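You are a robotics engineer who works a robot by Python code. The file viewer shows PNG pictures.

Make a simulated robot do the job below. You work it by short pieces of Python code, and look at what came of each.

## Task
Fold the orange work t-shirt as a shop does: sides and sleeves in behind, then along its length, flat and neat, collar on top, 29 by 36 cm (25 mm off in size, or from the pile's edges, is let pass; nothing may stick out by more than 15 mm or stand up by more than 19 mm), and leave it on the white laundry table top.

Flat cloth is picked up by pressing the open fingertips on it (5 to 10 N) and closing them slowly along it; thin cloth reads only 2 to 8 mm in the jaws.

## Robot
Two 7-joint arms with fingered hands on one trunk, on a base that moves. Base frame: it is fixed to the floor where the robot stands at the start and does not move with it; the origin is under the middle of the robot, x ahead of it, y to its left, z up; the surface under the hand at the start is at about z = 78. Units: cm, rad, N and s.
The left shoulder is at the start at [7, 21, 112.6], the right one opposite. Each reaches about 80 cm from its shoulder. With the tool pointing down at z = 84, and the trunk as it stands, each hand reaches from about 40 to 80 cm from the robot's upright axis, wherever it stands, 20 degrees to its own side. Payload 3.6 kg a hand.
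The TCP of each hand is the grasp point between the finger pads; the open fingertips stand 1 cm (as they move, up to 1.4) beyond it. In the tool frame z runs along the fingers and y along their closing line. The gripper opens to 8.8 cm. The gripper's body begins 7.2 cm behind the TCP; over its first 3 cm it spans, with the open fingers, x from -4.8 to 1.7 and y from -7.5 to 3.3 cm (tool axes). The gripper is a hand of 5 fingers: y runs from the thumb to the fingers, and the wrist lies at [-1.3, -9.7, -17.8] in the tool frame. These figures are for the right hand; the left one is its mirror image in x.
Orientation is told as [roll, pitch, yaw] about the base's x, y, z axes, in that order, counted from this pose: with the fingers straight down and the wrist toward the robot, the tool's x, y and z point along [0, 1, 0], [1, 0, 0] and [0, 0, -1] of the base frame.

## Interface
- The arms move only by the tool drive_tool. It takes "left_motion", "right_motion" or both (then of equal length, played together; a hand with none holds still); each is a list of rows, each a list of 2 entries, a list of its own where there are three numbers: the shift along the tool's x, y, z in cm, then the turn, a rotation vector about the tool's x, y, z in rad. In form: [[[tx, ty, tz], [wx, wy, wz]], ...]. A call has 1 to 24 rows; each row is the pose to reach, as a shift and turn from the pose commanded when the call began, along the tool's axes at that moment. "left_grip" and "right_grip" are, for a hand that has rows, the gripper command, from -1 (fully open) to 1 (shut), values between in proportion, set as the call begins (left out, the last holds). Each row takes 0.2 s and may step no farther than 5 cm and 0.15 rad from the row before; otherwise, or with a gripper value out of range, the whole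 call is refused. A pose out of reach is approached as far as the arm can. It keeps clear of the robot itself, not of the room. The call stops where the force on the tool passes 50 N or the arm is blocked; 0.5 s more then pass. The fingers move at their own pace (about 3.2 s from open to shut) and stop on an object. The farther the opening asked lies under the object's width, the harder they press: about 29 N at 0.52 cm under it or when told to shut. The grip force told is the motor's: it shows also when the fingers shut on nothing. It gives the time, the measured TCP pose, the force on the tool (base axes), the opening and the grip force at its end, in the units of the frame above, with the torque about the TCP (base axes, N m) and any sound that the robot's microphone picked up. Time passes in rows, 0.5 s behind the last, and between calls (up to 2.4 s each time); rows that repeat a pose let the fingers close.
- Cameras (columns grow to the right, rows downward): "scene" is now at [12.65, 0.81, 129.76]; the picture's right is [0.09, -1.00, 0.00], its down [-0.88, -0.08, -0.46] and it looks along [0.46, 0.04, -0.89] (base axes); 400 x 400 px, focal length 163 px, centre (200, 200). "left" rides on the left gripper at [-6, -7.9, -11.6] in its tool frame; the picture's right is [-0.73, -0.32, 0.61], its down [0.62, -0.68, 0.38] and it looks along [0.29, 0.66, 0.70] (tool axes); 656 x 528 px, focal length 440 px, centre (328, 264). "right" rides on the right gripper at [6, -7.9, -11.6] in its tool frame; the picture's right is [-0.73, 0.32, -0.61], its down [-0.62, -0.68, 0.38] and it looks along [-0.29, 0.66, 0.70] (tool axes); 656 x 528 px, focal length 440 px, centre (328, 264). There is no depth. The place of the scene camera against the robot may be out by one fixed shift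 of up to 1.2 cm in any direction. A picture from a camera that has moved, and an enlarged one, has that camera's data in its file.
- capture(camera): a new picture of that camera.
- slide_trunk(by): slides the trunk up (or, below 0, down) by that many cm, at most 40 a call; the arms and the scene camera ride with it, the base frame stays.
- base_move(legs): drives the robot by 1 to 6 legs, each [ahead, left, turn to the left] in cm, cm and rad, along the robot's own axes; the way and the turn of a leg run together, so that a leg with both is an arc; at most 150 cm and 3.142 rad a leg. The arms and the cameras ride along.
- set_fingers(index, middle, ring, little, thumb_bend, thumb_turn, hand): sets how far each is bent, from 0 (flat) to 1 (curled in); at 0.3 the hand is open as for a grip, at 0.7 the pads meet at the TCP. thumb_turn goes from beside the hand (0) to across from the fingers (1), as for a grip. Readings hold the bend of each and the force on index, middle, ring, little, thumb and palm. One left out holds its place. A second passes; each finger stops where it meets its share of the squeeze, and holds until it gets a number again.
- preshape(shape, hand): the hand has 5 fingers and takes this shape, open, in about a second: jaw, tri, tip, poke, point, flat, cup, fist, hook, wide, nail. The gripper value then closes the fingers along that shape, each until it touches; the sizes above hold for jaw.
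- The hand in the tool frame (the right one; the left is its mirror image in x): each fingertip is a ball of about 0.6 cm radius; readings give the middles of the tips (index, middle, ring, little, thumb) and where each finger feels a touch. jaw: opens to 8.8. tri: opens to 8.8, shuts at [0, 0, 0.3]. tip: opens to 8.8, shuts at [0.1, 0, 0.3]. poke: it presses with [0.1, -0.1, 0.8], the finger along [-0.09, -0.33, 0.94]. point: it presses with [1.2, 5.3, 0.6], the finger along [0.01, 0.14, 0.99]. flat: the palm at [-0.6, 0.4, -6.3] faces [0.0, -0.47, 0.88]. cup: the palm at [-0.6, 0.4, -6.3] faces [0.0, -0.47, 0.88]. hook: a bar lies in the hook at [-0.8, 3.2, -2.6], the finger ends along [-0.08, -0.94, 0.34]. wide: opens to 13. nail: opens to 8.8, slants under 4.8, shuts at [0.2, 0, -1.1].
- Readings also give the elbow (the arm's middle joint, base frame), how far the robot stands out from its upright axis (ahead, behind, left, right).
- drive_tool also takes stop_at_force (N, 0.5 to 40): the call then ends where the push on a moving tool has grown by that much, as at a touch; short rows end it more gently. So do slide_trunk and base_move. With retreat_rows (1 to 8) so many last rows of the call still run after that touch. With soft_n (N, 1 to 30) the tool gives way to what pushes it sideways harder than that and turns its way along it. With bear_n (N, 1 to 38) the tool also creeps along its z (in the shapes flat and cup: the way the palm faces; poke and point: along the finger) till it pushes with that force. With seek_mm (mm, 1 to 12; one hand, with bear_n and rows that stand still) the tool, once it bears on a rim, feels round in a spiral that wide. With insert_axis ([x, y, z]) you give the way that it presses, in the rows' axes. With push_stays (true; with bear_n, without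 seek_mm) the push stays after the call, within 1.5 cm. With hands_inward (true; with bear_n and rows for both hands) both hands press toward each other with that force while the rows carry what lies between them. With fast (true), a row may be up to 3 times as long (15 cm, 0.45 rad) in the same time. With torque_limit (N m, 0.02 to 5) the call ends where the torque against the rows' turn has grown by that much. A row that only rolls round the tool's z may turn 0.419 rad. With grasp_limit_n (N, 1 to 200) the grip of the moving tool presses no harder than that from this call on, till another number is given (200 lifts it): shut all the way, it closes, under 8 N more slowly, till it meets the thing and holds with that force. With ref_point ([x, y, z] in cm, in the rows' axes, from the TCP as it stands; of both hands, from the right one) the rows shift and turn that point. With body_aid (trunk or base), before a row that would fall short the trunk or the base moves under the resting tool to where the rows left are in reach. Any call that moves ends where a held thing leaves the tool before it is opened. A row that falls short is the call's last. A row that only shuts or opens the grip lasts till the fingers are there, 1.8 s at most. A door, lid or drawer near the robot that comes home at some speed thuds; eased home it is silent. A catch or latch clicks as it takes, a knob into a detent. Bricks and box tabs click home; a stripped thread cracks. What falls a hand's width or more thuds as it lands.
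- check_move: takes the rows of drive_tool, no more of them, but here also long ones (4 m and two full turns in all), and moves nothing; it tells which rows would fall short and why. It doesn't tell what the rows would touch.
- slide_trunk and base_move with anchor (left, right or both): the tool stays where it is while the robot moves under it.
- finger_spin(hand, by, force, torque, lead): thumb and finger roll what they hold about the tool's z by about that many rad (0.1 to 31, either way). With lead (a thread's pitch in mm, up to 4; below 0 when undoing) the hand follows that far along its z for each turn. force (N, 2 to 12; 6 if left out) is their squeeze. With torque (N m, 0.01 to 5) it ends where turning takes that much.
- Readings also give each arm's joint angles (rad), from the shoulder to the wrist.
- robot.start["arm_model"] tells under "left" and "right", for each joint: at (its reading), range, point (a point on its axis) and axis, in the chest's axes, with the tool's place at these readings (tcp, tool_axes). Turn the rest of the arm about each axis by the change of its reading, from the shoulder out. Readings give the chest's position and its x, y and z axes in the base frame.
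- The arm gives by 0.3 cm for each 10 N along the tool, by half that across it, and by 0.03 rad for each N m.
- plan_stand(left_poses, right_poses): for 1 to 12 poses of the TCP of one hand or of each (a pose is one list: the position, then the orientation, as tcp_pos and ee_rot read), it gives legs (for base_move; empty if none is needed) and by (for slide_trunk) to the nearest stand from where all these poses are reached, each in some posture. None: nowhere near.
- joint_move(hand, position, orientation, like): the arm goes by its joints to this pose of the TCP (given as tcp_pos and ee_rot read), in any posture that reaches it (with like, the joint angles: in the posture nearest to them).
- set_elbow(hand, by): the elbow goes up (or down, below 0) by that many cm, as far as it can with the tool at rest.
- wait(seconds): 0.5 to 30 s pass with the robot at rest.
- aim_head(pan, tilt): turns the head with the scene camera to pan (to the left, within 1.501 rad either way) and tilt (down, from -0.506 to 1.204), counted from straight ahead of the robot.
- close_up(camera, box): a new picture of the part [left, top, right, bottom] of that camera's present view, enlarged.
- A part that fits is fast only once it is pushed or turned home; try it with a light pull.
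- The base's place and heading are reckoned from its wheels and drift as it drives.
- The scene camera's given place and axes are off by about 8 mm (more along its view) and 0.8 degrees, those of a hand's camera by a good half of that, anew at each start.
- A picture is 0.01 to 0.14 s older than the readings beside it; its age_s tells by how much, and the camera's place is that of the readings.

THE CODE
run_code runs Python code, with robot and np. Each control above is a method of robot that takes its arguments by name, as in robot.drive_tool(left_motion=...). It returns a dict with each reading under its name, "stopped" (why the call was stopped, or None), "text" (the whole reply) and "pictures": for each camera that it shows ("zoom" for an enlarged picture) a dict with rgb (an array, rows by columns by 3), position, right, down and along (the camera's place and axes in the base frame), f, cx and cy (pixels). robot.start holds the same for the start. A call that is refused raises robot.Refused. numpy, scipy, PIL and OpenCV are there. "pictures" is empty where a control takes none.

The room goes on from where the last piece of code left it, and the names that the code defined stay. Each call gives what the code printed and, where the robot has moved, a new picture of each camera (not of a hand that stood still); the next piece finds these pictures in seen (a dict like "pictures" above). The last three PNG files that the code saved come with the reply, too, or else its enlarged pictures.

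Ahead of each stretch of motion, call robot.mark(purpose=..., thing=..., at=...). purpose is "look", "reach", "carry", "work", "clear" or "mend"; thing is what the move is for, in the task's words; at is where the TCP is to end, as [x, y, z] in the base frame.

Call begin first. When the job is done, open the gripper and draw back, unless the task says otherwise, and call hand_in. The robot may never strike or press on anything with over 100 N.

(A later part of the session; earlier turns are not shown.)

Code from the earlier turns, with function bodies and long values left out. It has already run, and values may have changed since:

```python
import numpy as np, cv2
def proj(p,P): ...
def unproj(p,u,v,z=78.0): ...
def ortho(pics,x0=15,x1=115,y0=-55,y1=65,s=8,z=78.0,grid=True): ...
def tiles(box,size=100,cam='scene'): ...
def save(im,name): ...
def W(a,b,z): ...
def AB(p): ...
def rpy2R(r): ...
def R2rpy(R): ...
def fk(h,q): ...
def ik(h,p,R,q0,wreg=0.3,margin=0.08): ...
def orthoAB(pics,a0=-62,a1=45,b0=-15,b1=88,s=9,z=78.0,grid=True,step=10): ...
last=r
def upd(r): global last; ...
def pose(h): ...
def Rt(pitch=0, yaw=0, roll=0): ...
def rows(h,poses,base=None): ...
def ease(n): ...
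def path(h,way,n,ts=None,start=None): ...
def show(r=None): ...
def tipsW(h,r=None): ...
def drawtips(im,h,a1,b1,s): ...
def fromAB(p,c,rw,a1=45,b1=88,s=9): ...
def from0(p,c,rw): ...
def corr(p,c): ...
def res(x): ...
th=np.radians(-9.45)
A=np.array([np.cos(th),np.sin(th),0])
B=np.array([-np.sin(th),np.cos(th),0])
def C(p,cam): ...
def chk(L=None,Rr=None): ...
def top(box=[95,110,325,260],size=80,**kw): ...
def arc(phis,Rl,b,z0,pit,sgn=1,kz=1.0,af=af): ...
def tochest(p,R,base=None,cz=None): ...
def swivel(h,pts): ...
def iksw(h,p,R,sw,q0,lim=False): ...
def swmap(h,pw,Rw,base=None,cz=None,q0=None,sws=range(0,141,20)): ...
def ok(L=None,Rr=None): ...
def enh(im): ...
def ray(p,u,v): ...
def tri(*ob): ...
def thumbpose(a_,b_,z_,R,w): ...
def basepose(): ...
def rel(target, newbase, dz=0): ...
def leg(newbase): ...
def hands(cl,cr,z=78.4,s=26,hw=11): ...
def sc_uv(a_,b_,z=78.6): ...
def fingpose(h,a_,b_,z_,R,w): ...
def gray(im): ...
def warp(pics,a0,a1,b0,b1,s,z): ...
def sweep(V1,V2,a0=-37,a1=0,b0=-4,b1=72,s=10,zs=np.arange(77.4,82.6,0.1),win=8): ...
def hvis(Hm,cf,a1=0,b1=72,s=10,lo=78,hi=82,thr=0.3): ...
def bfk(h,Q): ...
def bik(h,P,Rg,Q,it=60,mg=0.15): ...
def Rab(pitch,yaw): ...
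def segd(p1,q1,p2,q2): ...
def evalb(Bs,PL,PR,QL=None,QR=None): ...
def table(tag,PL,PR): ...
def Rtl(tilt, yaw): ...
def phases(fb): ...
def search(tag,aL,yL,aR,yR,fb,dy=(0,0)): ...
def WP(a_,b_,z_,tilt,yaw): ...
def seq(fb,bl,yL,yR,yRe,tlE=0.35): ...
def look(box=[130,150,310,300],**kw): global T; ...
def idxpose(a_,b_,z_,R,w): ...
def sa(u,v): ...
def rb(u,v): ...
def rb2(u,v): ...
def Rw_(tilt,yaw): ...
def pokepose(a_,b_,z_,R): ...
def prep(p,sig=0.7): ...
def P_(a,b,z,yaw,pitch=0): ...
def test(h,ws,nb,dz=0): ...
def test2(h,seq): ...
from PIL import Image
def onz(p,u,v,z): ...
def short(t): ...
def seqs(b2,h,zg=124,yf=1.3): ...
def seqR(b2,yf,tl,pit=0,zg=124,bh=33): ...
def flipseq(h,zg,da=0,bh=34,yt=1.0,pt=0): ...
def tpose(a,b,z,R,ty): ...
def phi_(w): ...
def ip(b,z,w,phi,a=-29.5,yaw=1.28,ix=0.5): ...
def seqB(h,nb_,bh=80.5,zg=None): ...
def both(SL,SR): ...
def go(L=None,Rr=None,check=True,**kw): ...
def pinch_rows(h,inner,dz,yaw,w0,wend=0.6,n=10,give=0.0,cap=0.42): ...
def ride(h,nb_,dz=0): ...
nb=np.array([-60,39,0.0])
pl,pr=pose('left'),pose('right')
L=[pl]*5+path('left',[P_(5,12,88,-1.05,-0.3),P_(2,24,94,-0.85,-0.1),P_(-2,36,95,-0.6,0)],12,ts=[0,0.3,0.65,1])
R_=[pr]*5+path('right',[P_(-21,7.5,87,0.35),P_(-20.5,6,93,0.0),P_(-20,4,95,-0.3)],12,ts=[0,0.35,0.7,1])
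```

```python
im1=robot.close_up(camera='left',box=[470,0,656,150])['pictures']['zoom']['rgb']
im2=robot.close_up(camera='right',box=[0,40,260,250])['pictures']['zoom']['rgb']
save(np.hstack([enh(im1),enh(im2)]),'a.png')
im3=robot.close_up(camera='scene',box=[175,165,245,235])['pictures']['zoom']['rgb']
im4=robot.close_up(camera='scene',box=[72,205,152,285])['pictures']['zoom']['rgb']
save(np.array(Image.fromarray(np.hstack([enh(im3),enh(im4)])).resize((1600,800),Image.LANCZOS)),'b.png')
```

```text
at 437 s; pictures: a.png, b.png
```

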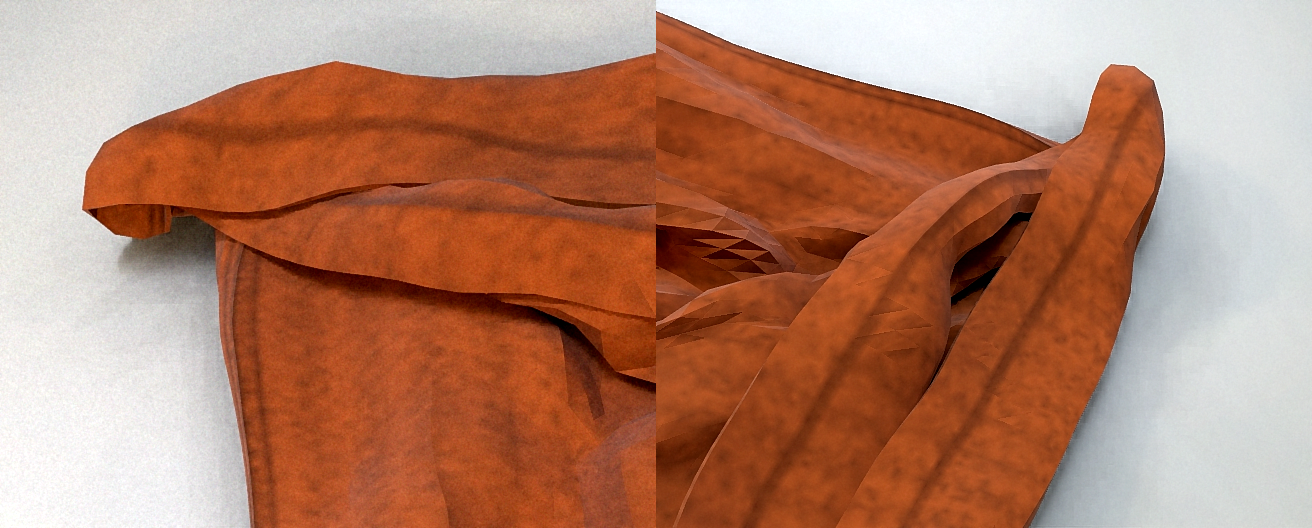

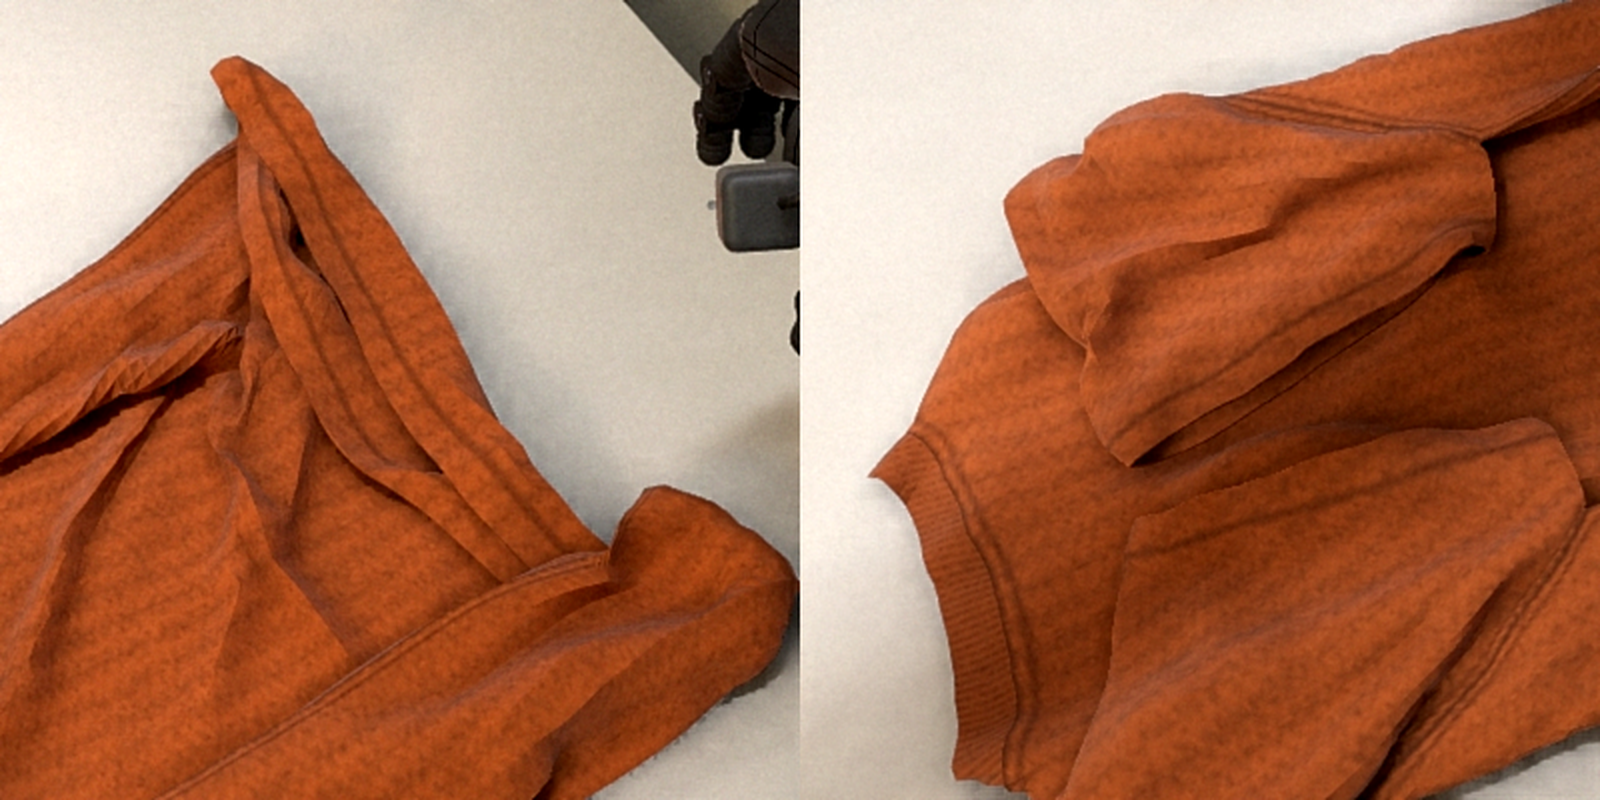

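```python
print('start',AB([0,0,0]), -th, 'chest0',robot.start['chest position'])
nb=np.array([-59,39,0.0]); nb2=np.array([-88,40,0.0]); nb3=np.array([-57,38,0.0])
print('ride L',AB(ride('left',nb)[0]),'ride R',AB(ride('right',nb)[0]))
for yr in (0,-0.3,-0.6):
  for pit in (-0.3,-0.7):
    seq=[(P_(-12,10,95,-0.1),basepose(),0),(P_(5,9,84,yr),nb,0),(P_(7,9,79,yr),nb,0),(P_(0,7,95,yr,pit/2),nb,0),(P_(-12,6,108,yr,pit),nb,0),(P_(-48,6,125,yr,pit),nb2,15)]
    print('R',yr,pit,short(test2('right',seq)))
for yl in (0.5,0.2,-0.2):
  for pit in (-0.3,-0.7):
    seq=[(P_(-1,59,84,yl),nb,0),(P_(-1,59,79,yl),nb,0),(P_(-5,66,95,yl,pit/2),nb,0),(P_(-15,69,108,yl,pit),nb,0),(P_(-48,69,125,yl,pit),nb2,15)]
    print('L',yl,pit,short(test2('left',seq)))
for dz in (0,-10,-18):
  for pit in (-0.3,-0.6):
    print(dz,pit,'R',short(test2('right',[(P_(0,6,90,-0.2,pit),nb3,dz),(P_(16,6,83,-0.2,pit),nb3,dz),(P_(20,6,83,-0.2,pit),nb3,dz),(P_(23,6,83,-0.2,pit),nb3,dz)])),
      'L',short(test2('left',[(P_(0,69,90,0.2,pit),nb3,dz),(P_(12,69,83,0.2,pit),nb3,dz),(P_(16,69,83,0.2,pit),nb3,dz),(P_(19,69,83,0.2,pit),nb3,dz)])))
```

```text
start [-59.65  19.16   0.  ] 0.16493361431346412 chest0 [0.21, 0.15, 112.62]
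ride L [-5.74 57.74 95.05] ride R [-8.78 21.12 95.05]
R 0 -0.3  row 6 (row 6: joint 4 at its end (1 is at the shoulder); short by 1.4 cm and 0.
R 0 -0.7  row 6 (row 6: joint 4 at its end (1 is at the shoulder); short by 5.3 cm and 0.
R -0.3 -0.3  row 6 (row 6: joint 4 at its end (1 is at the shoulder); short by 3.9 cm and 0.
R -0.3 -0.7  row 5, 6 (row 5: joint 3, 5 at its end (1 is at the shoulder); short by 16.4 cm and 0
R -0.6 -0.3  row 5, 6 (row 5: joint 3, 6 at its end (1 is at the shoulder); short by 1.1 cm and 0.
R -0.6 -0.7  row 5, 6 (row 5: joint 3, 6 at its end (1 is at the shoulder); short by 11.1 cm and 0
L 0.5 -0.3  row 4, 5 (row 4: joint 3, 6 at its end (1 is at the shoulder); short by 1.9 cm and 0.
L 0.5 -0.7  row 4, 5 (row 4: joint 3, 6 at its end (1 is at the shoulder); short by 12.5 cm and 0
L 0.2 -0.3  row 4, 5 (row 4: joint 4 at its end (1 is at the shoulder); short by 0.5 cm and 0.
L 0.2 -0.7  row 4, 5 (row 4: joint 4 at its end (1 is at the shoulder); short by 4.2 cm and 0.
L -0.2 -0.3  row 5 (row 5: joint 4 at its end (1 is at the shoulder); short by 1.8 cm and 0.
L -0.2 -0.7  row 5 (row 5: joint 4 at its end (1 is at the shoulder); short by 4.0 cm and 0.
0 -0.3 R  row 1, 2, 3, 4 (row 1: joint 5 at its end (1 is at the shoulder); short by 2.0 cm and 0. L  row 4 (row 4: the arm is stretched; short by 1.0 cm and 0.
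0 -0.6 R  row 1, 2, 3, 4 (row 1: joint 5 at its end (1 is at the shoulder); short by 9.6 cm and 0. L OK
-10 -0.3 R  row 4 (row 4: the arm is stretched; short by 1.0 cm and 0. L OK
-10 -0.6 R  row 1, 2, 3, 4 (row 1: joint 5 at its end (1 is at the shoulder); short by 7.1 cm and 0. L OK
-18 -0.3 R OK L OK
-18 -0.6 R  row 1, 2, 3, 4 (row 1: joint 5 at its end (1 is at the shoulder); short by 2.8 cm and 0. L OK
at 437 s; pictures: scene
```

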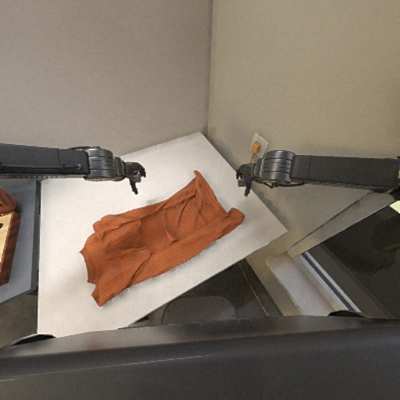

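```python
found=[]
def scan(o,name,d=0):
    if d>3: return
    if isinstance(o,dict):
        if 'rgb' in o and 'along' in o:
            al=np.array(o['along']); 
            if abs(o.get('f',0)-163)<3: found.append((name,round(float(np.arctan2(al@B,al@A)),2),round(float(al[2]),2),np.round(AB(o['position']),0).tolist()))
        else:
            for k,v in list(o.items())[:12]:
                if isinstance(v,(dict,list,tuple)): scan(v,name+'.'+str(k),d+1)
    elif isinstance(o,(list,tuple)):
        for i,v in enumerate(o[:3]):
            if isinstance(v,(dict,list,tuple)): scan(v,name+'[%d]'%i,d+1)
for k,v in list(globals().items()):
    if not k.startswith('_') and k!='found': scan(v,k)
print(found)
print([ (k,last[k]) for k in last if k.startswith('head') or k.startswith('stands')])
nb=np.array([-59,39,0.0])
robot.mark(purpose='reach',thing='far shoulder and far hem corner of the orange work t-shirt',at=ride('left',nb)[0].tolist())
upd(robot.base_move(legs=[leg(nb)])); show()
look([90,100,310,290],a0=-42,a1=25,b0=-5,b1=78,s=12,z=79)
```

```text
[('seen.scene', -0.47, -0.83, [-46.0, 35.0, 141.0]), ('S0.scene', 0.25, -0.89, [-47.0, 22.0, 130.0]), ('p', -0.47, -0.83, [-46.0, 35.0, 141.0]), ('S2.scene', -0.04, -0.83, [-67.0, 41.0, 140.0]), ('obs[0][1]', -0.04, -0.83, [-67.0, 41.0, 140.0]), ('obs[1][1]', -0.04, -0.83, [-67.0, 41.0, 140.0]), ('obs[2][1]', -0.04, -0.83, [-67.0, 41.0, 140.0]), ('T[0]', -0.48, -0.83, [-46.0, 34.0, 140.0]), ('S3.scene', -0.05, -0.83, [-58.0, 41.0, 139.0]), ('S4.scene', -0.13, -0.83, [-54.0, 44.0, 133.0]), ('sc', -0.08, -0.83, [-49.0, 51.0, 141.0]), ('S5.scene', -0.13, -0.83, [-54.0, 44.0, 133.0]), ('Ts[0]', -0.22, -0.83, [-51.0, 50.0, 140.0]), ('S6.scene', -0.36, -0.83, [-47.0, 38.0, 141.0]), ('S7.scene', -0.36, -0.83, [-47.0, 38.0, 141.0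]), ('S8.scene', -0.08, -0.83, [-49.0, 51.0, 141.0])]
[('stands out', [60.0, 27.0, 50.0, 52.0]), ('head pan, tilt', [-0.052, 0.979])]
t 439.2 stopped: None base [-59.05  38.93] 0.005 chest z 122.96
left ab [-5.76 57.65 95.06] rpy [-0.    0.   -0.17] F [-0.07  0.39 -0.5 ] w 6.46 g 0.1 ff [0.0, 0.0, 0.1, 0.1, 0.0, 0.0] elbow [-30.29  80.92 127.9 ]
   q [1.876, 0.82, -2.299, 1.96, 0.824, -0.742, 1.386] tips [[-0.53, 3.83, 0.4], [0.91, 3.87, 0.32], [2.32, 3.85, 0.01], [3.5, 3.67, -1.08], [-0.01, -3.96, 0.2]]
right ab [-8.88 21.08 95.01] rpy [ 0.   -0.    0.13] F [-0.99  0.44  0.8 ] w 6.53 g 0.0 ff [0.1, 0.1, 0.0, 0.0, 0.0, 0.0] elbow [-32.75  -6.06 120.1 ]
   q [1.452, 0.984, -1.78, 2.101, -2.424, 1.061, -1.878] tips [[0.51, 3.85, 0.32], [-0.96, 3.94, 0.3], [-2.23, 3.93, -0.05], [-3.5, 3.72, -1.1], [0.09, -3.97, 0.25]]
at 439 s; pictures: scene, right, left, o.png
```

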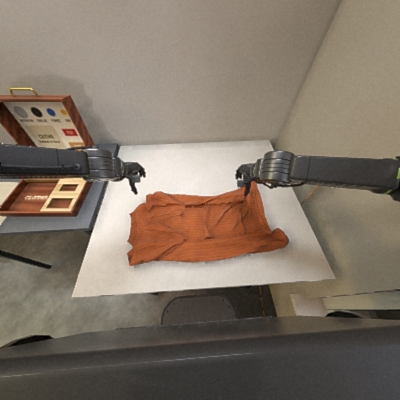

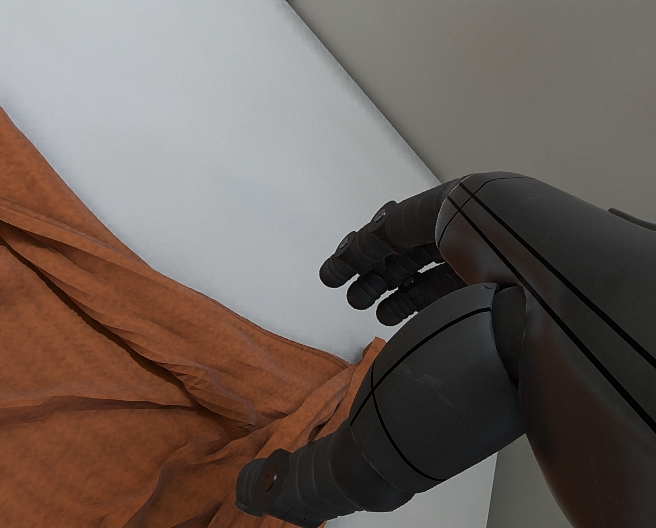

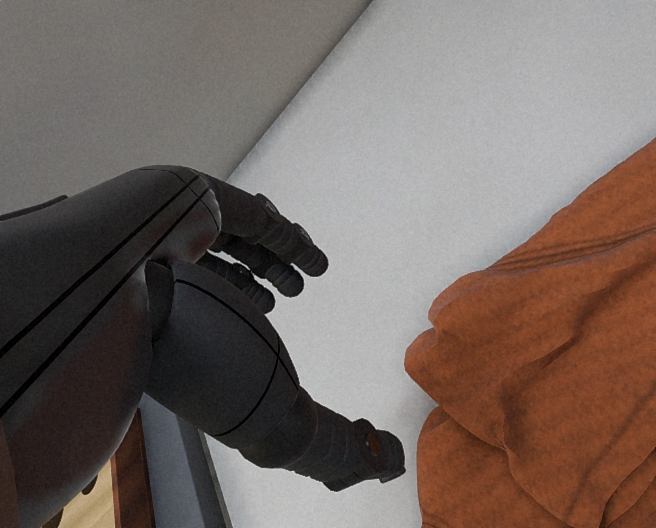

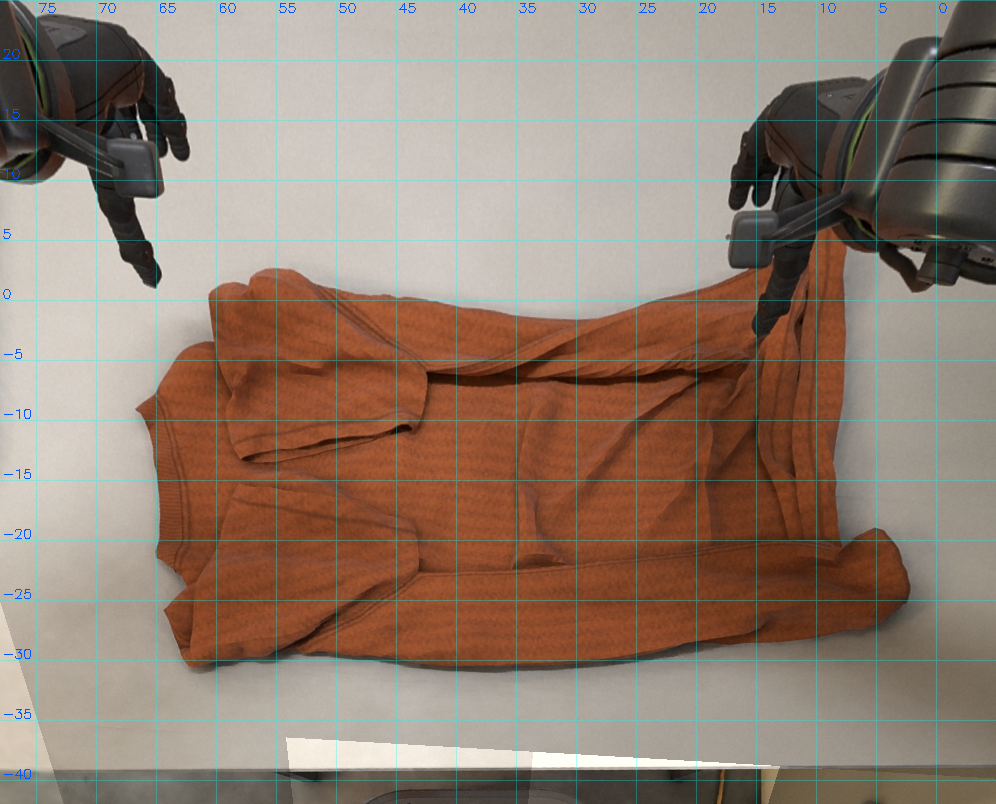

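```python
zl=robot.close_up(camera='left',box=[380,230,656,528])['pictures']['zoom']
zs=robot.close_up(camera='scene',box=[122,180,182,240])['pictures']['zoom']
a_=np.array(Image.fromarray(enh(zl['rgb'])).resize((int(800*zl['rgb'].shape[1]/zl['rgb'].shape[0]),800),Image.LANCZOS))
b_=np.array(Image.fromarray(enh(zs['rgb'])).resize((800,800),Image.LANCZOS))
save(np.hstack([a_,b_]),'a.png')
hands((-3,58),(4,12),z=79.5)
```

```text
at 439 s; pictures: a.png, h.png
```

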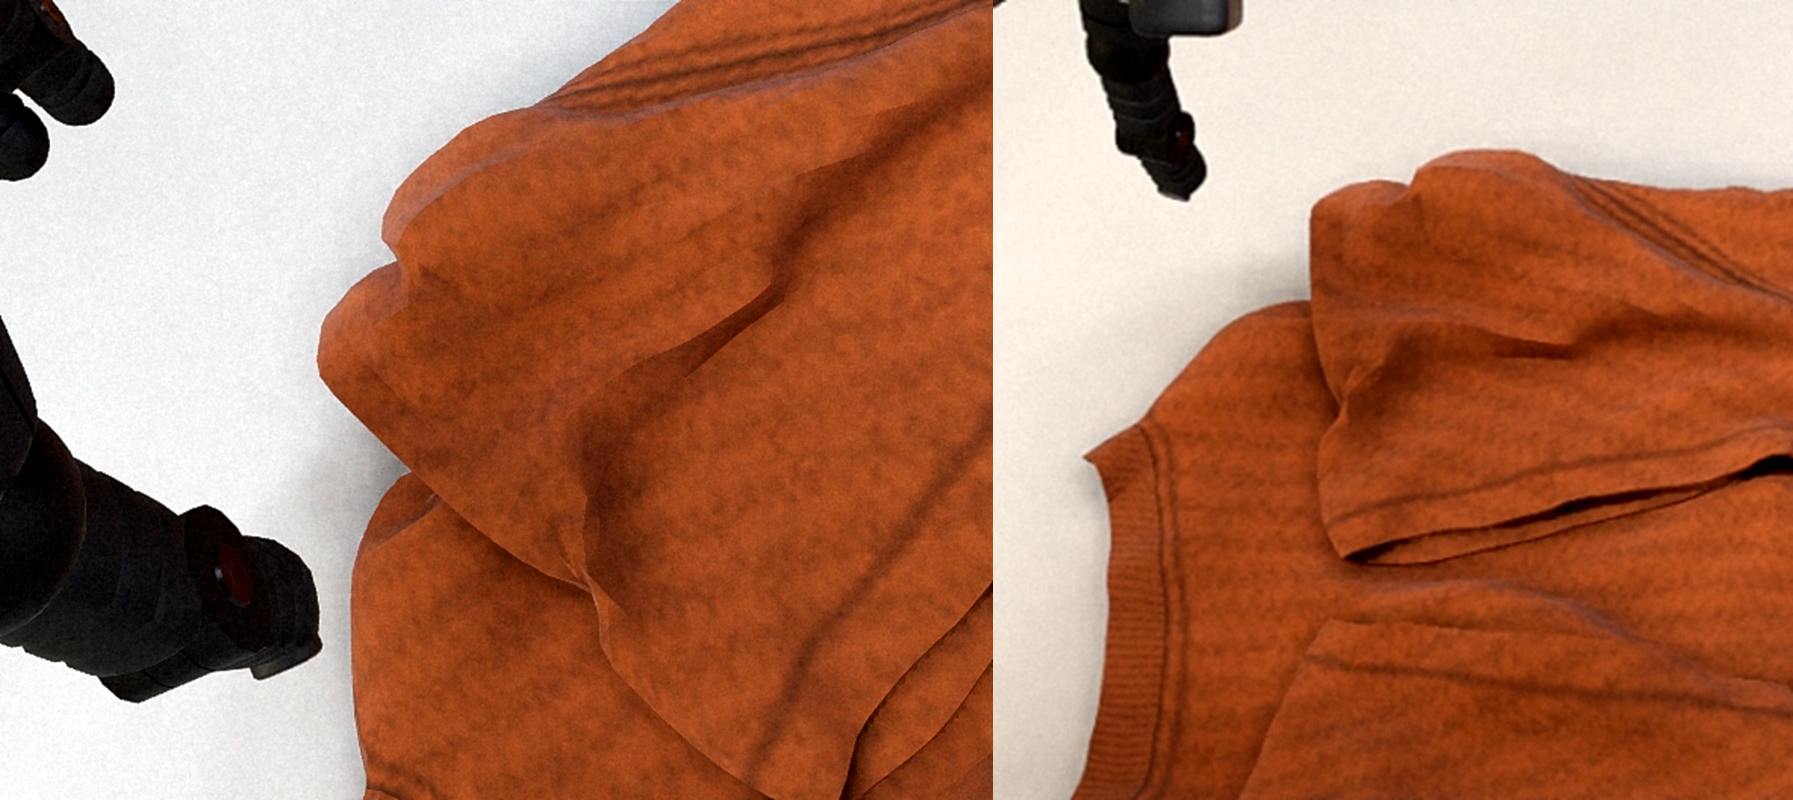

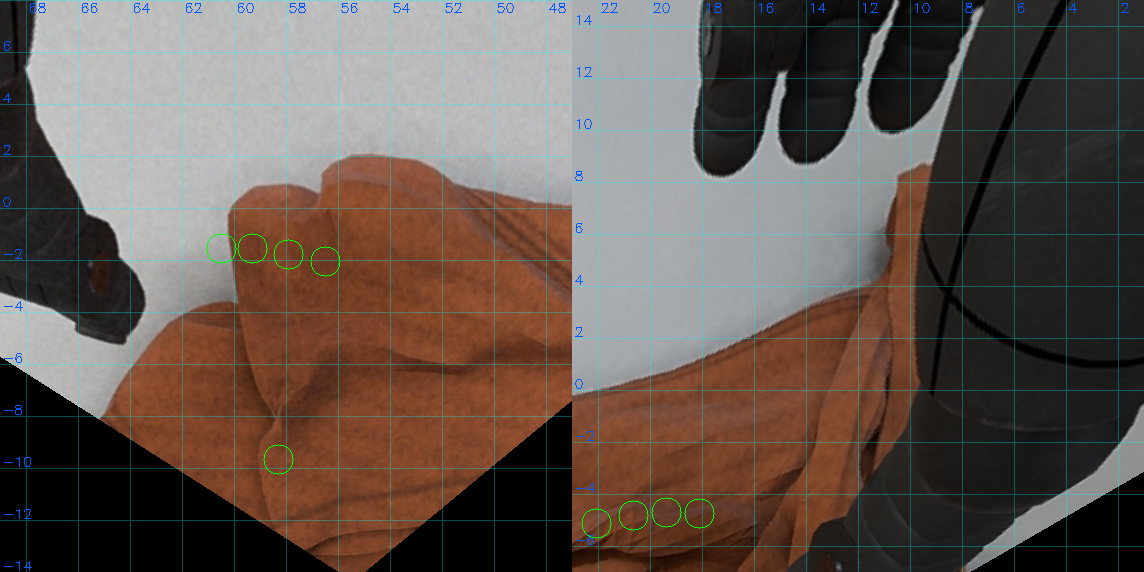

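```python
nb=basepose(); nb2=np.array([-88,40,0.0])
for yr in (-1.4,-1.1):
    seq=[(P_(0,12,91,-0.6),nb,0),(P_(7,9,85,yr),nb,0),(P_(7,9,79,yr),nb,0),(P_(5,7,88,yr*0.7),nb,0),(P_(0,6,97,-0.3),nb,0),(P_(-6,6,102,0.0,-0.1),nb,0),(P_(-46,6,119,0,-0.1),nb2,17)]
    print(yr,short(test2('right',seq)))
L=path('left',[P_(-2,58.5,90,0.05),P_(0.2,59.3,84.5,0.2,0.08)],14)
R_=path('right',[P_(1,12.5,92,-0.7),P_(7,9,85,-1.4)],14)
if ok(L,R_):
    robot.mark(purpose='reach',thing='far shoulder and far hem corner of the orange work t-shirt',at=W(7,9,85).tolist())
    go(L,R_,check=False,left_grip=1-4.0/4.4,right_grip=1-5.0/4.4); show()
    hands((-1,59),(6,9),z=79.3,s=34,hw=8)
```

```text
-1.4  row 3 (row 3: the arm is stretched; short by 4.0 cm and 0.
-1.1 OK
['every row is in reach']
t 443.2 stopped: None base [-59.05  38.92] 0.005 chest z 122.99
left ab [ 0.21 59.3  84.54] rpy [0.   0.08 0.19] F [ 0.26  0.25 -0.4 ] w 4.02 g 0.1 ff [0.1, 0.1, 0.0, 0.1, 0.0, 0.1] elbow [-26.09  75.74 119.5 ]
   q [1.494, 0.621, -2.114, 1.489, 0.84, -0.826, 1.536] tips [[-0.57, 2.57, 0.32], [0.89, 2.61, 0.29], [2.34, 2.61, 0.01], [3.52, 2.81, -0.99], [0.04, -2.72, 0.17]]
right ab [ 7.    9.09 84.96] rpy [-0.  -0.  -1.4] F [-1.27  0.9   0.7 ] w 4.97 g 0.0 ff [0.0, 0.1, 0.1, 0.0, 0.1, 0.1] elbow [-22.71  13.45 114.4 ]
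   q [1.323, 0.232, -1.958, 0.529, -1.974, 1.297, -1.213] tips [[0.53, 3.07, 0.23], [-0.93, 3.11, 0.26], [-2.32, 3.08, -0.03], [-3.49, 3.08, -0.96], [0.02, -3.15, 0.34]]
["left joints allow a turn about the tool's z of: [0.524, -1.396]", "right joints allow a turn about the tool's z of: [0.0, -1.396]"]
at 443 s; pictures: scene, right, left, h.png
```

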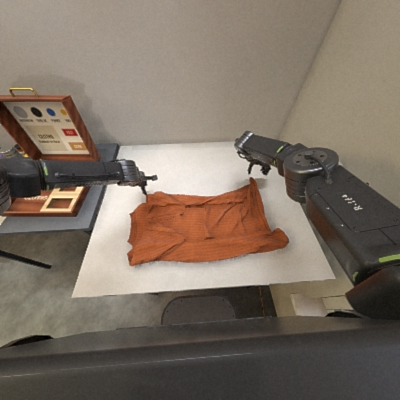

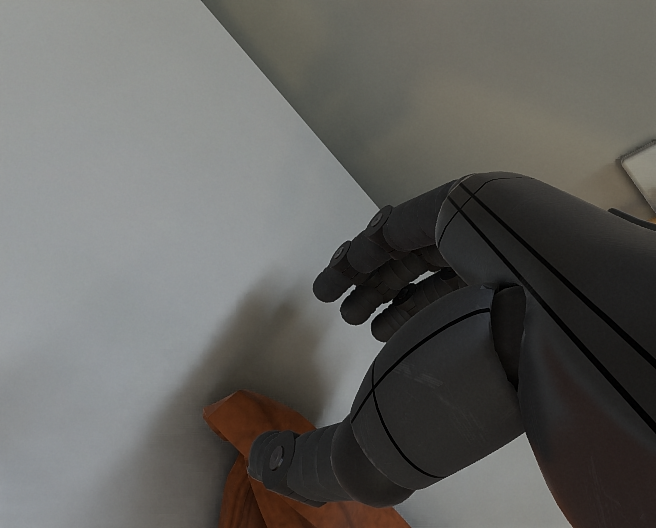

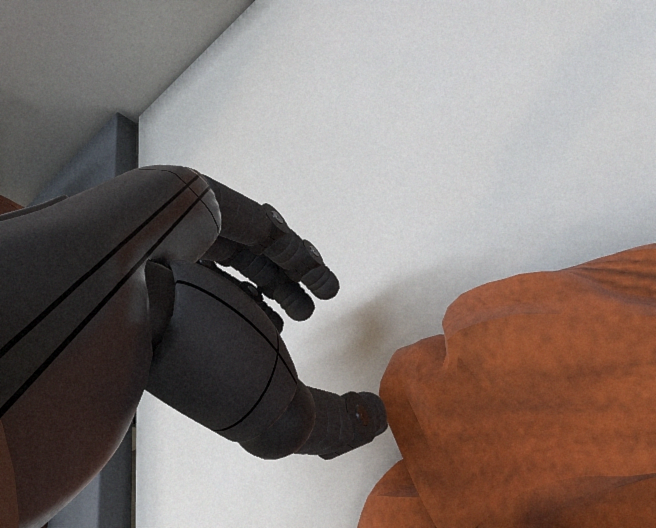

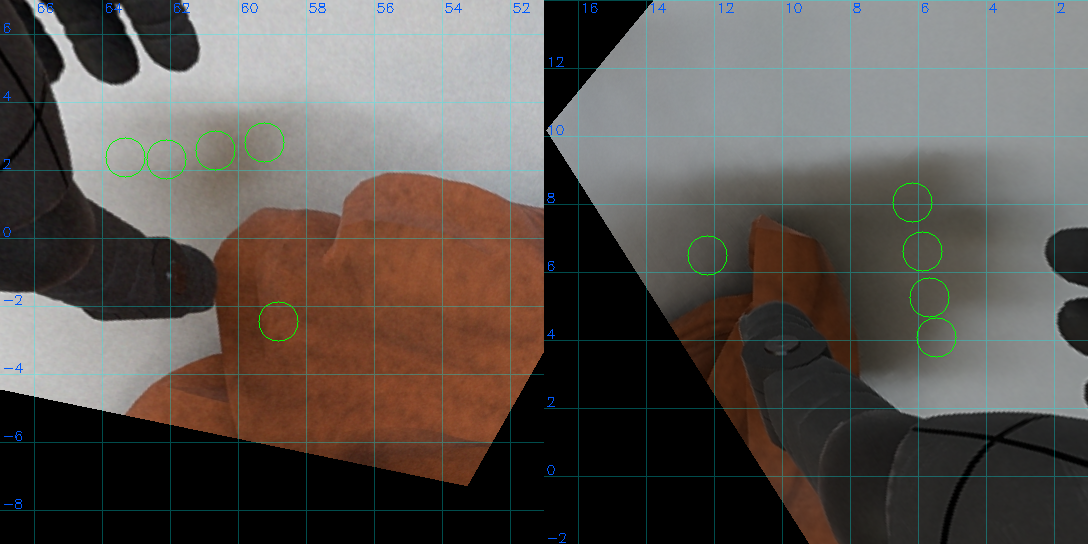

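```python
for yr in (-1.4,-1.3,-1.2):
    R_=path('right',[P_(6.4,9.7,82,yr),P_(6.4,9.7,79.0,yr)],7)
    if ok(None,R_): break
print(yr)
L=path('left',[P_(0.1,59.2,82,0.2,0.08),P_(0.1,59.2,79.5,0.2,0.08)],7)
R_=path('right',[P_(6.4,9.7,82,yr),P_(6.4,9.7,79.35,yr)],7)
robot.mark(purpose='reach',thing='far shoulder and far hem corner of the orange work t-shirt',at=W(6.4,9.7,79.2).tolist())
go(L,R_); show()
print([np.round(AB(t),2).tolist() for t in tipsW('left')]);print([np.round(AB(t),2).tolist() for t in tipsW('right')])
hands((-1,59),(6,9),z=79.0,s=34,hw=8)
```

```text
['right hand would fall short: row 5, 6, 7 (row 5: the arm is stretched; short by 0.8 cm and 0.0 rad; the last pose is in reach with the trunk moved by -5.0 cm; with body_aid the robot looks for a place from which the rows are in reach)']
['every row is in reach']
-1.3
['every row is in reach']
t 446.0 stopped: None base [-59.05  38.92] 0.005 chest z 122.86
left ab [ 0.14 59.18 79.47] rpy [0.   0.08 0.2 ] F [0.46 0.28 0.1 ] w 4.02 g 0.0 ff [0.0, 0.1, 0.0, 0.1, 0.1, 0.0] elbow [-25.59  74.   116.4 ]
   q [1.388, 0.555, -2.129, 1.36, 0.78, -0.754, 1.588] tips [[-0.57, 2.57, 0.32], [0.89, 2.61, 0.29], [2.34, 2.61, 0.01], [3.52, 2.81, -0.99], [0.04, -2.72, 0.17]]
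right ab [ 6.49  9.62 79.41] rpy [ 0.   0.  -1.3] F [-1.35  0.79  0.5 ] w 4.97 g 0.1 ff [0.0, 0.1, 0.0, 0.0, 0.0, 0.1] elbow [-23.86  16.71 110.4 ]
   q [1.192, 0.127, -1.976, 0.305, -1.97, 1.126, -1.321] tips [[0.53, 3.07, 0.23], [-0.93, 3.11, 0.26], [-2.32, 3.08, -0.03], [-3.49, 3.08, -0.96], [0.02, -3.15, 0.34]]
["left joints allow a turn about the tool's z of: [0.524, -1.396]", "right joints allow a turn about the tool's z of: [0.0, -1.222]"]
[[2.74, 59.14, 78.95], [2.48, 60.58, 78.97], [2.21, 62.0, 79.25], [2.25, 63.21, 80.23], [-2.54, 58.67, 79.52]]
[[7.82, 6.81, 79.17], [6.42, 6.38, 79.14], [5.08, 6.04, 79.43], [3.95, 5.72, 80.36], [5.67, 12.67, 79.08]]
at 446 s; pictures: scene, right, left, h.png
```

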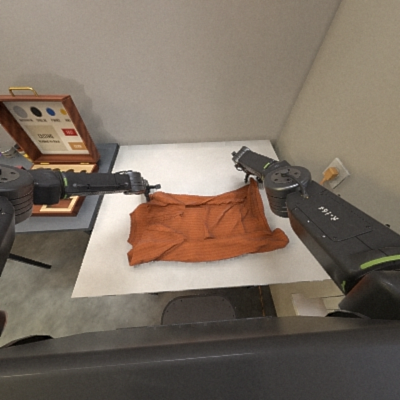

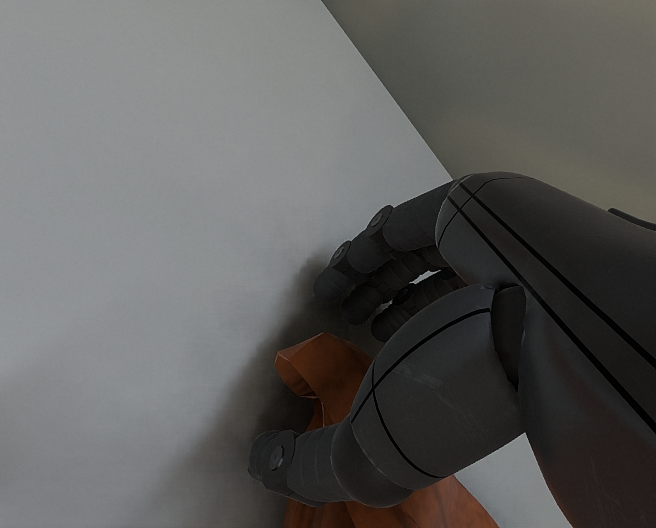

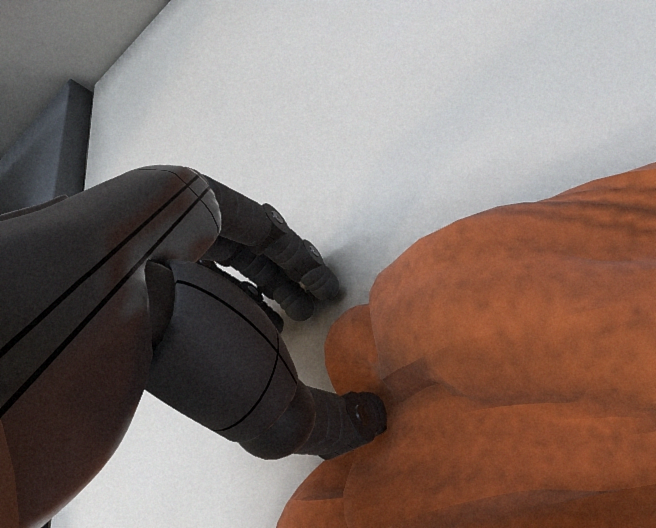

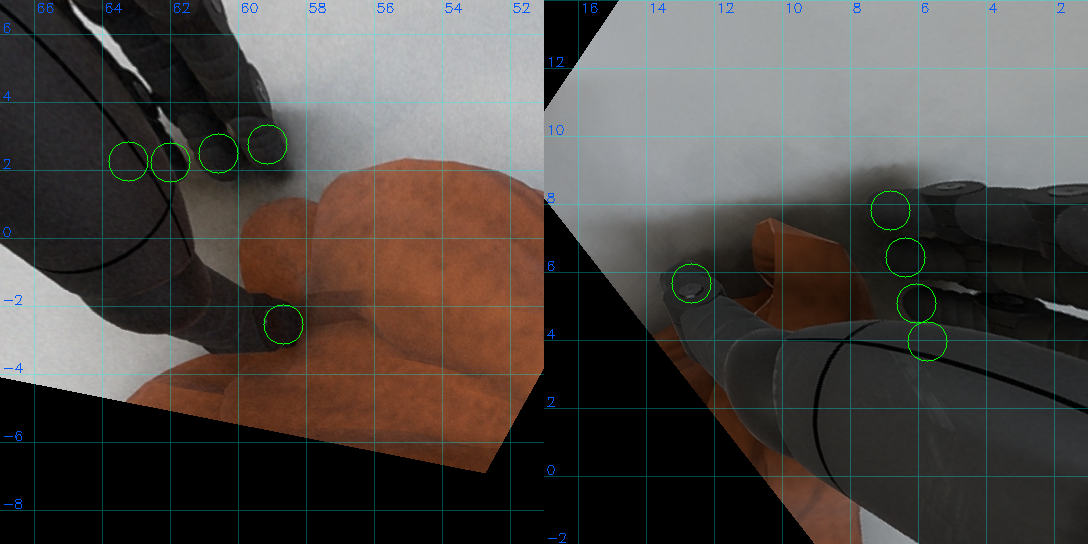

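```python
pl,pr=pose('left'),pose('right')
robot.mark(purpose='reach',thing='far shoulder and far hem corner of the orange work t-shirt',at=W(6,9.6,79).tolist())
L=[(pl[0]+W(0,-0.3,0)-W(0,0,0),pl[1])]*4; R_=[(pr[0]+W(-0.45,0,0)-W(0,0,0),pr[1])]*4
go(L,R_,bear_n=5); show()
pl,pr=pose('left'),pose('right')
L=[(pl[0]-A*0.8*min(1,(k+1)/6),pl[1]) for k in range(11)]; R_=[pr]*11
go(L,R_,bear_n=5,left_grip=1,right_grip=1,grasp_limit_n=11); show()
hands((-1,59),(6,9),z=79.0,s=34,hw=8)
```

```text
['every row is in reach']
t 447.2 stopped: None base [-59.05  38.92] 0.005 chest z 122.87
left ab [ 0.06 58.89 79.22] rpy [0.   0.08 0.2 ] F [0.66 1.53 4.9 ] w 4.06 g 0.1 ff [3.0, 0.7, 0.1, 0.1, 0.0, 0.0] elbow [-25.56  73.8  116.1 ]
   q [1.377, 0.546, -2.124, 1.351, 0.775, -0.754, 1.593] tips [[-0.57, 2.57, 0.32], [0.89, 2.61, 0.29], [2.34, 2.61, 0.01], [3.52, 2.81, -0.99], [0.04, -2.72, 0.17]]
right ab [ 5.91  9.6  78.99] rpy [ 0.   0.  -1.3] F [-1.33  0.69  1.3 ] w 4.97 g 0.2 ff [0.0, 0.3, 0.0, 0.0, 0.0, 0.1] elbow [-23.81  15.19 110.8 ]
   q [1.204, 0.176, -1.991, 0.414, -1.988, 1.138, -1.257] tips [[0.53, 3.07, 0.23], [-0.93, 3.11, 0.26], [-2.32, 3.08, -0.03], [-3.49, 3.08, -0.96], [0.02, -3.15, 0.34]]
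["left joints allow a turn about the tool's z of: [0.524, -1.396]", "right joints allow a turn about the tool's z of: [0.0, -1.222]"]
['every row is in reach']
t 450.0 stopped: None base [-59.05  38.92] 0.005 chest z 122.87
left ab [-0.79 58.8  79.23] rpy [-0.    0.08  0.2 ] F [-0.23  0.16  5.8 ] w 0.0 g 11.0 ff [0.1, 0.1, 0.1, 0.0, 0.0, 0.0] elbow [-25.84  74.26 116.1 ]
   q [1.377, 0.564, -2.121, 1.391, 0.752, -0.768, 1.616] tips [[-0.41, 0.19, 0.29], [0.96, 0.03, 0.38], [2.39, -0.28, 0.03], [3.58, 0.0, -1.05], [0.08, -1.09, 0.29]]
right ab [ 5.97  9.58 79.04] rpy [ 0.   0.  -1.3] F [-1.23 -0.51  5.  ] w 0.0 g 11.1 ff [0.1, 0.9, 0.0, 0.0, 2.9, 0.1] elbow [-23.88  15.59 110.6 ]
   q [1.199, 0.162, -1.988, 0.382, -1.983, 1.133, -1.274] tips [[0.42, 0.08, 0.26], [-0.91, 0.04, 0.34], [-2.3, -0.07, 0.01], [-3.55, 3.42, -0.99], [-0.13, -1.23, 0.35]]
["left joints allow a turn about the tool's z of: [0.524, -1.396]", "right joints allow a turn about the tool's z of: [0.0, -1.222]"]
at 450 s; pictures: scene, right, left, h.png
```

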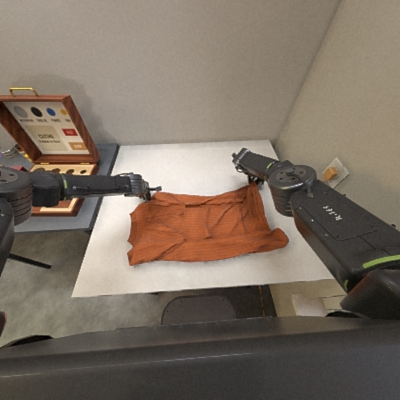

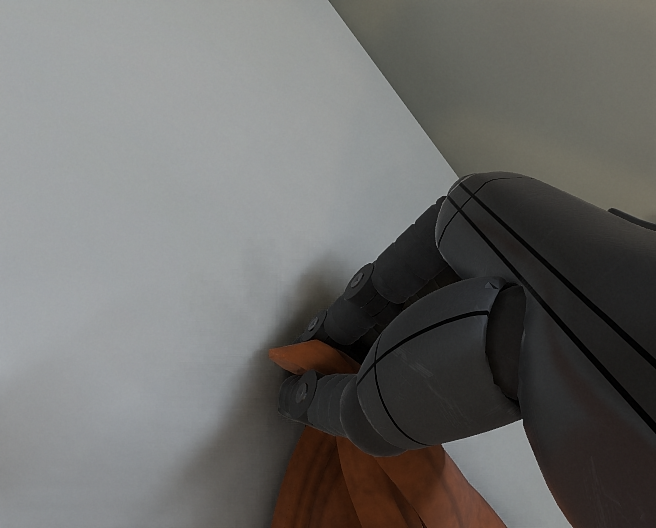

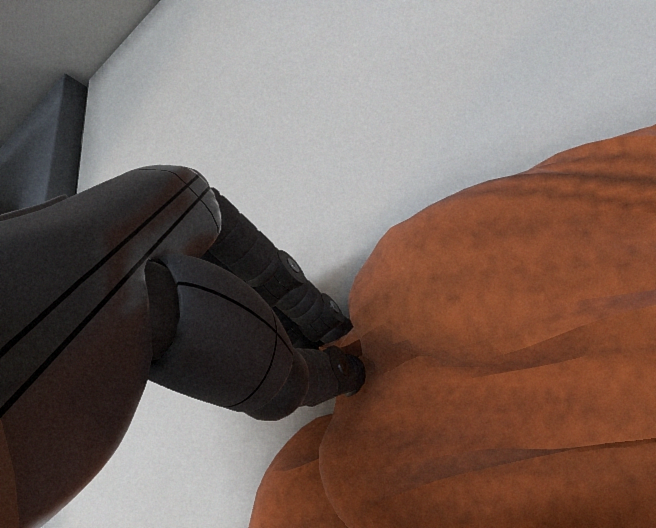

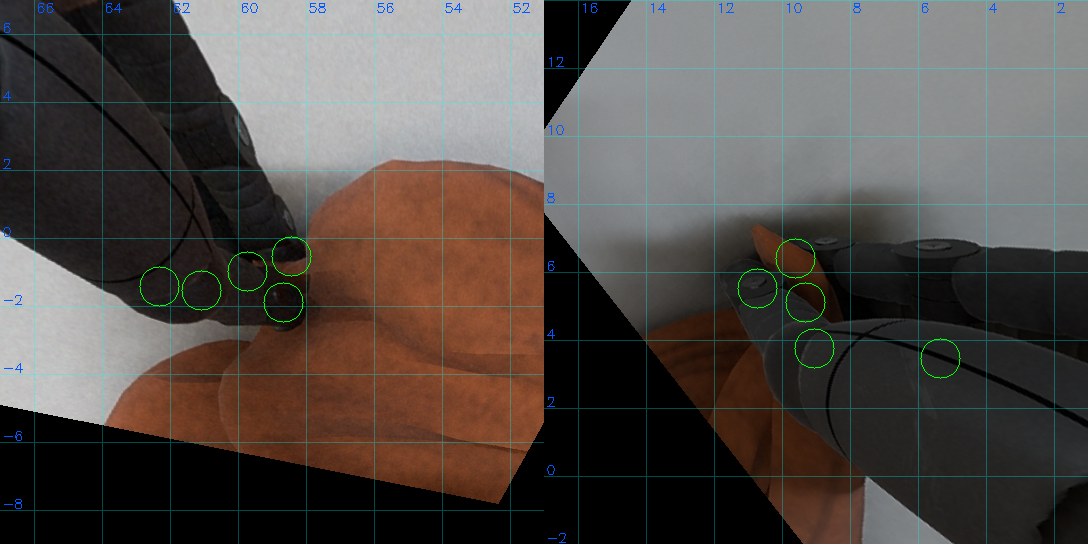

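```python
L=path('left',[P_(-1,60,85,0.18,0.03),P_(-3,63.5,93,0.1,0)],11)
R_=path('right',[P_(5,9,85,-1.05),P_(0,7.5,93,-0.5)],11)
robot.mark(purpose='mend',thing='far edge of the orange work t-shirt',at=W(0,7.5,93).tolist())
go(L,R_); show()
z=robot.close_up(camera='scene',box=[110,130,300,280])['pictures']['zoom']; save(np.array(Image.fromarray(z['rgb']).resize((1140,900),Image.LANCZOS)),'a.png')
```

```text
['every row is in reach']
t 453.6 stopped: None base [-59.05  38.92] 0.005 chest z 122.99
left ab [-2.96 63.53 92.71] rpy [-0.   0.   0.1] F [-0.   -1.22 -0.7 ] w 0.0 g 10.7 ff [0.0, 0.1, 0.0, 0.0, 0.1, 0.0] elbow [-31.38  82.57 123.8 ]
   q [1.682, 0.906, -2.121, 1.824, 0.789, -0.867, 1.426] tips [[-0.41, 0.19, 0.29], [0.88, -0.16, 0.37], [2.39, -0.28, 0.03], [3.58, 0.0, -1.05], [-0.01, -1.07, 0.34]]
right ab [ 0.02  7.56 92.79] rpy [ 0.   0.  -0.5] F [-0.99  1.66  0.6 ] w 0.0 g 11.2 ff [0.0, 0.0, 0.1, 0.0, 0.0, 0.0] elbow [-30.51  -4.27 124.  ]
   q [1.688, 0.885, -2.133, 1.651, -2.271, 1.0, -1.515] tips [[0.42, 0.08, 0.26], [-0.91, 0.04, 0.34], [-2.3, -0.07, 0.01], [-3.55, 3.53, -1.0], [0.01, -1.22, 0.21]]
["left joints allow a turn about the tool's z of: [0.524, -1.745]", "right joints allow a turn about the tool's z of: [1.222, -0.698]"]
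at 454 s; pictures: scene, right, left, a.png
```

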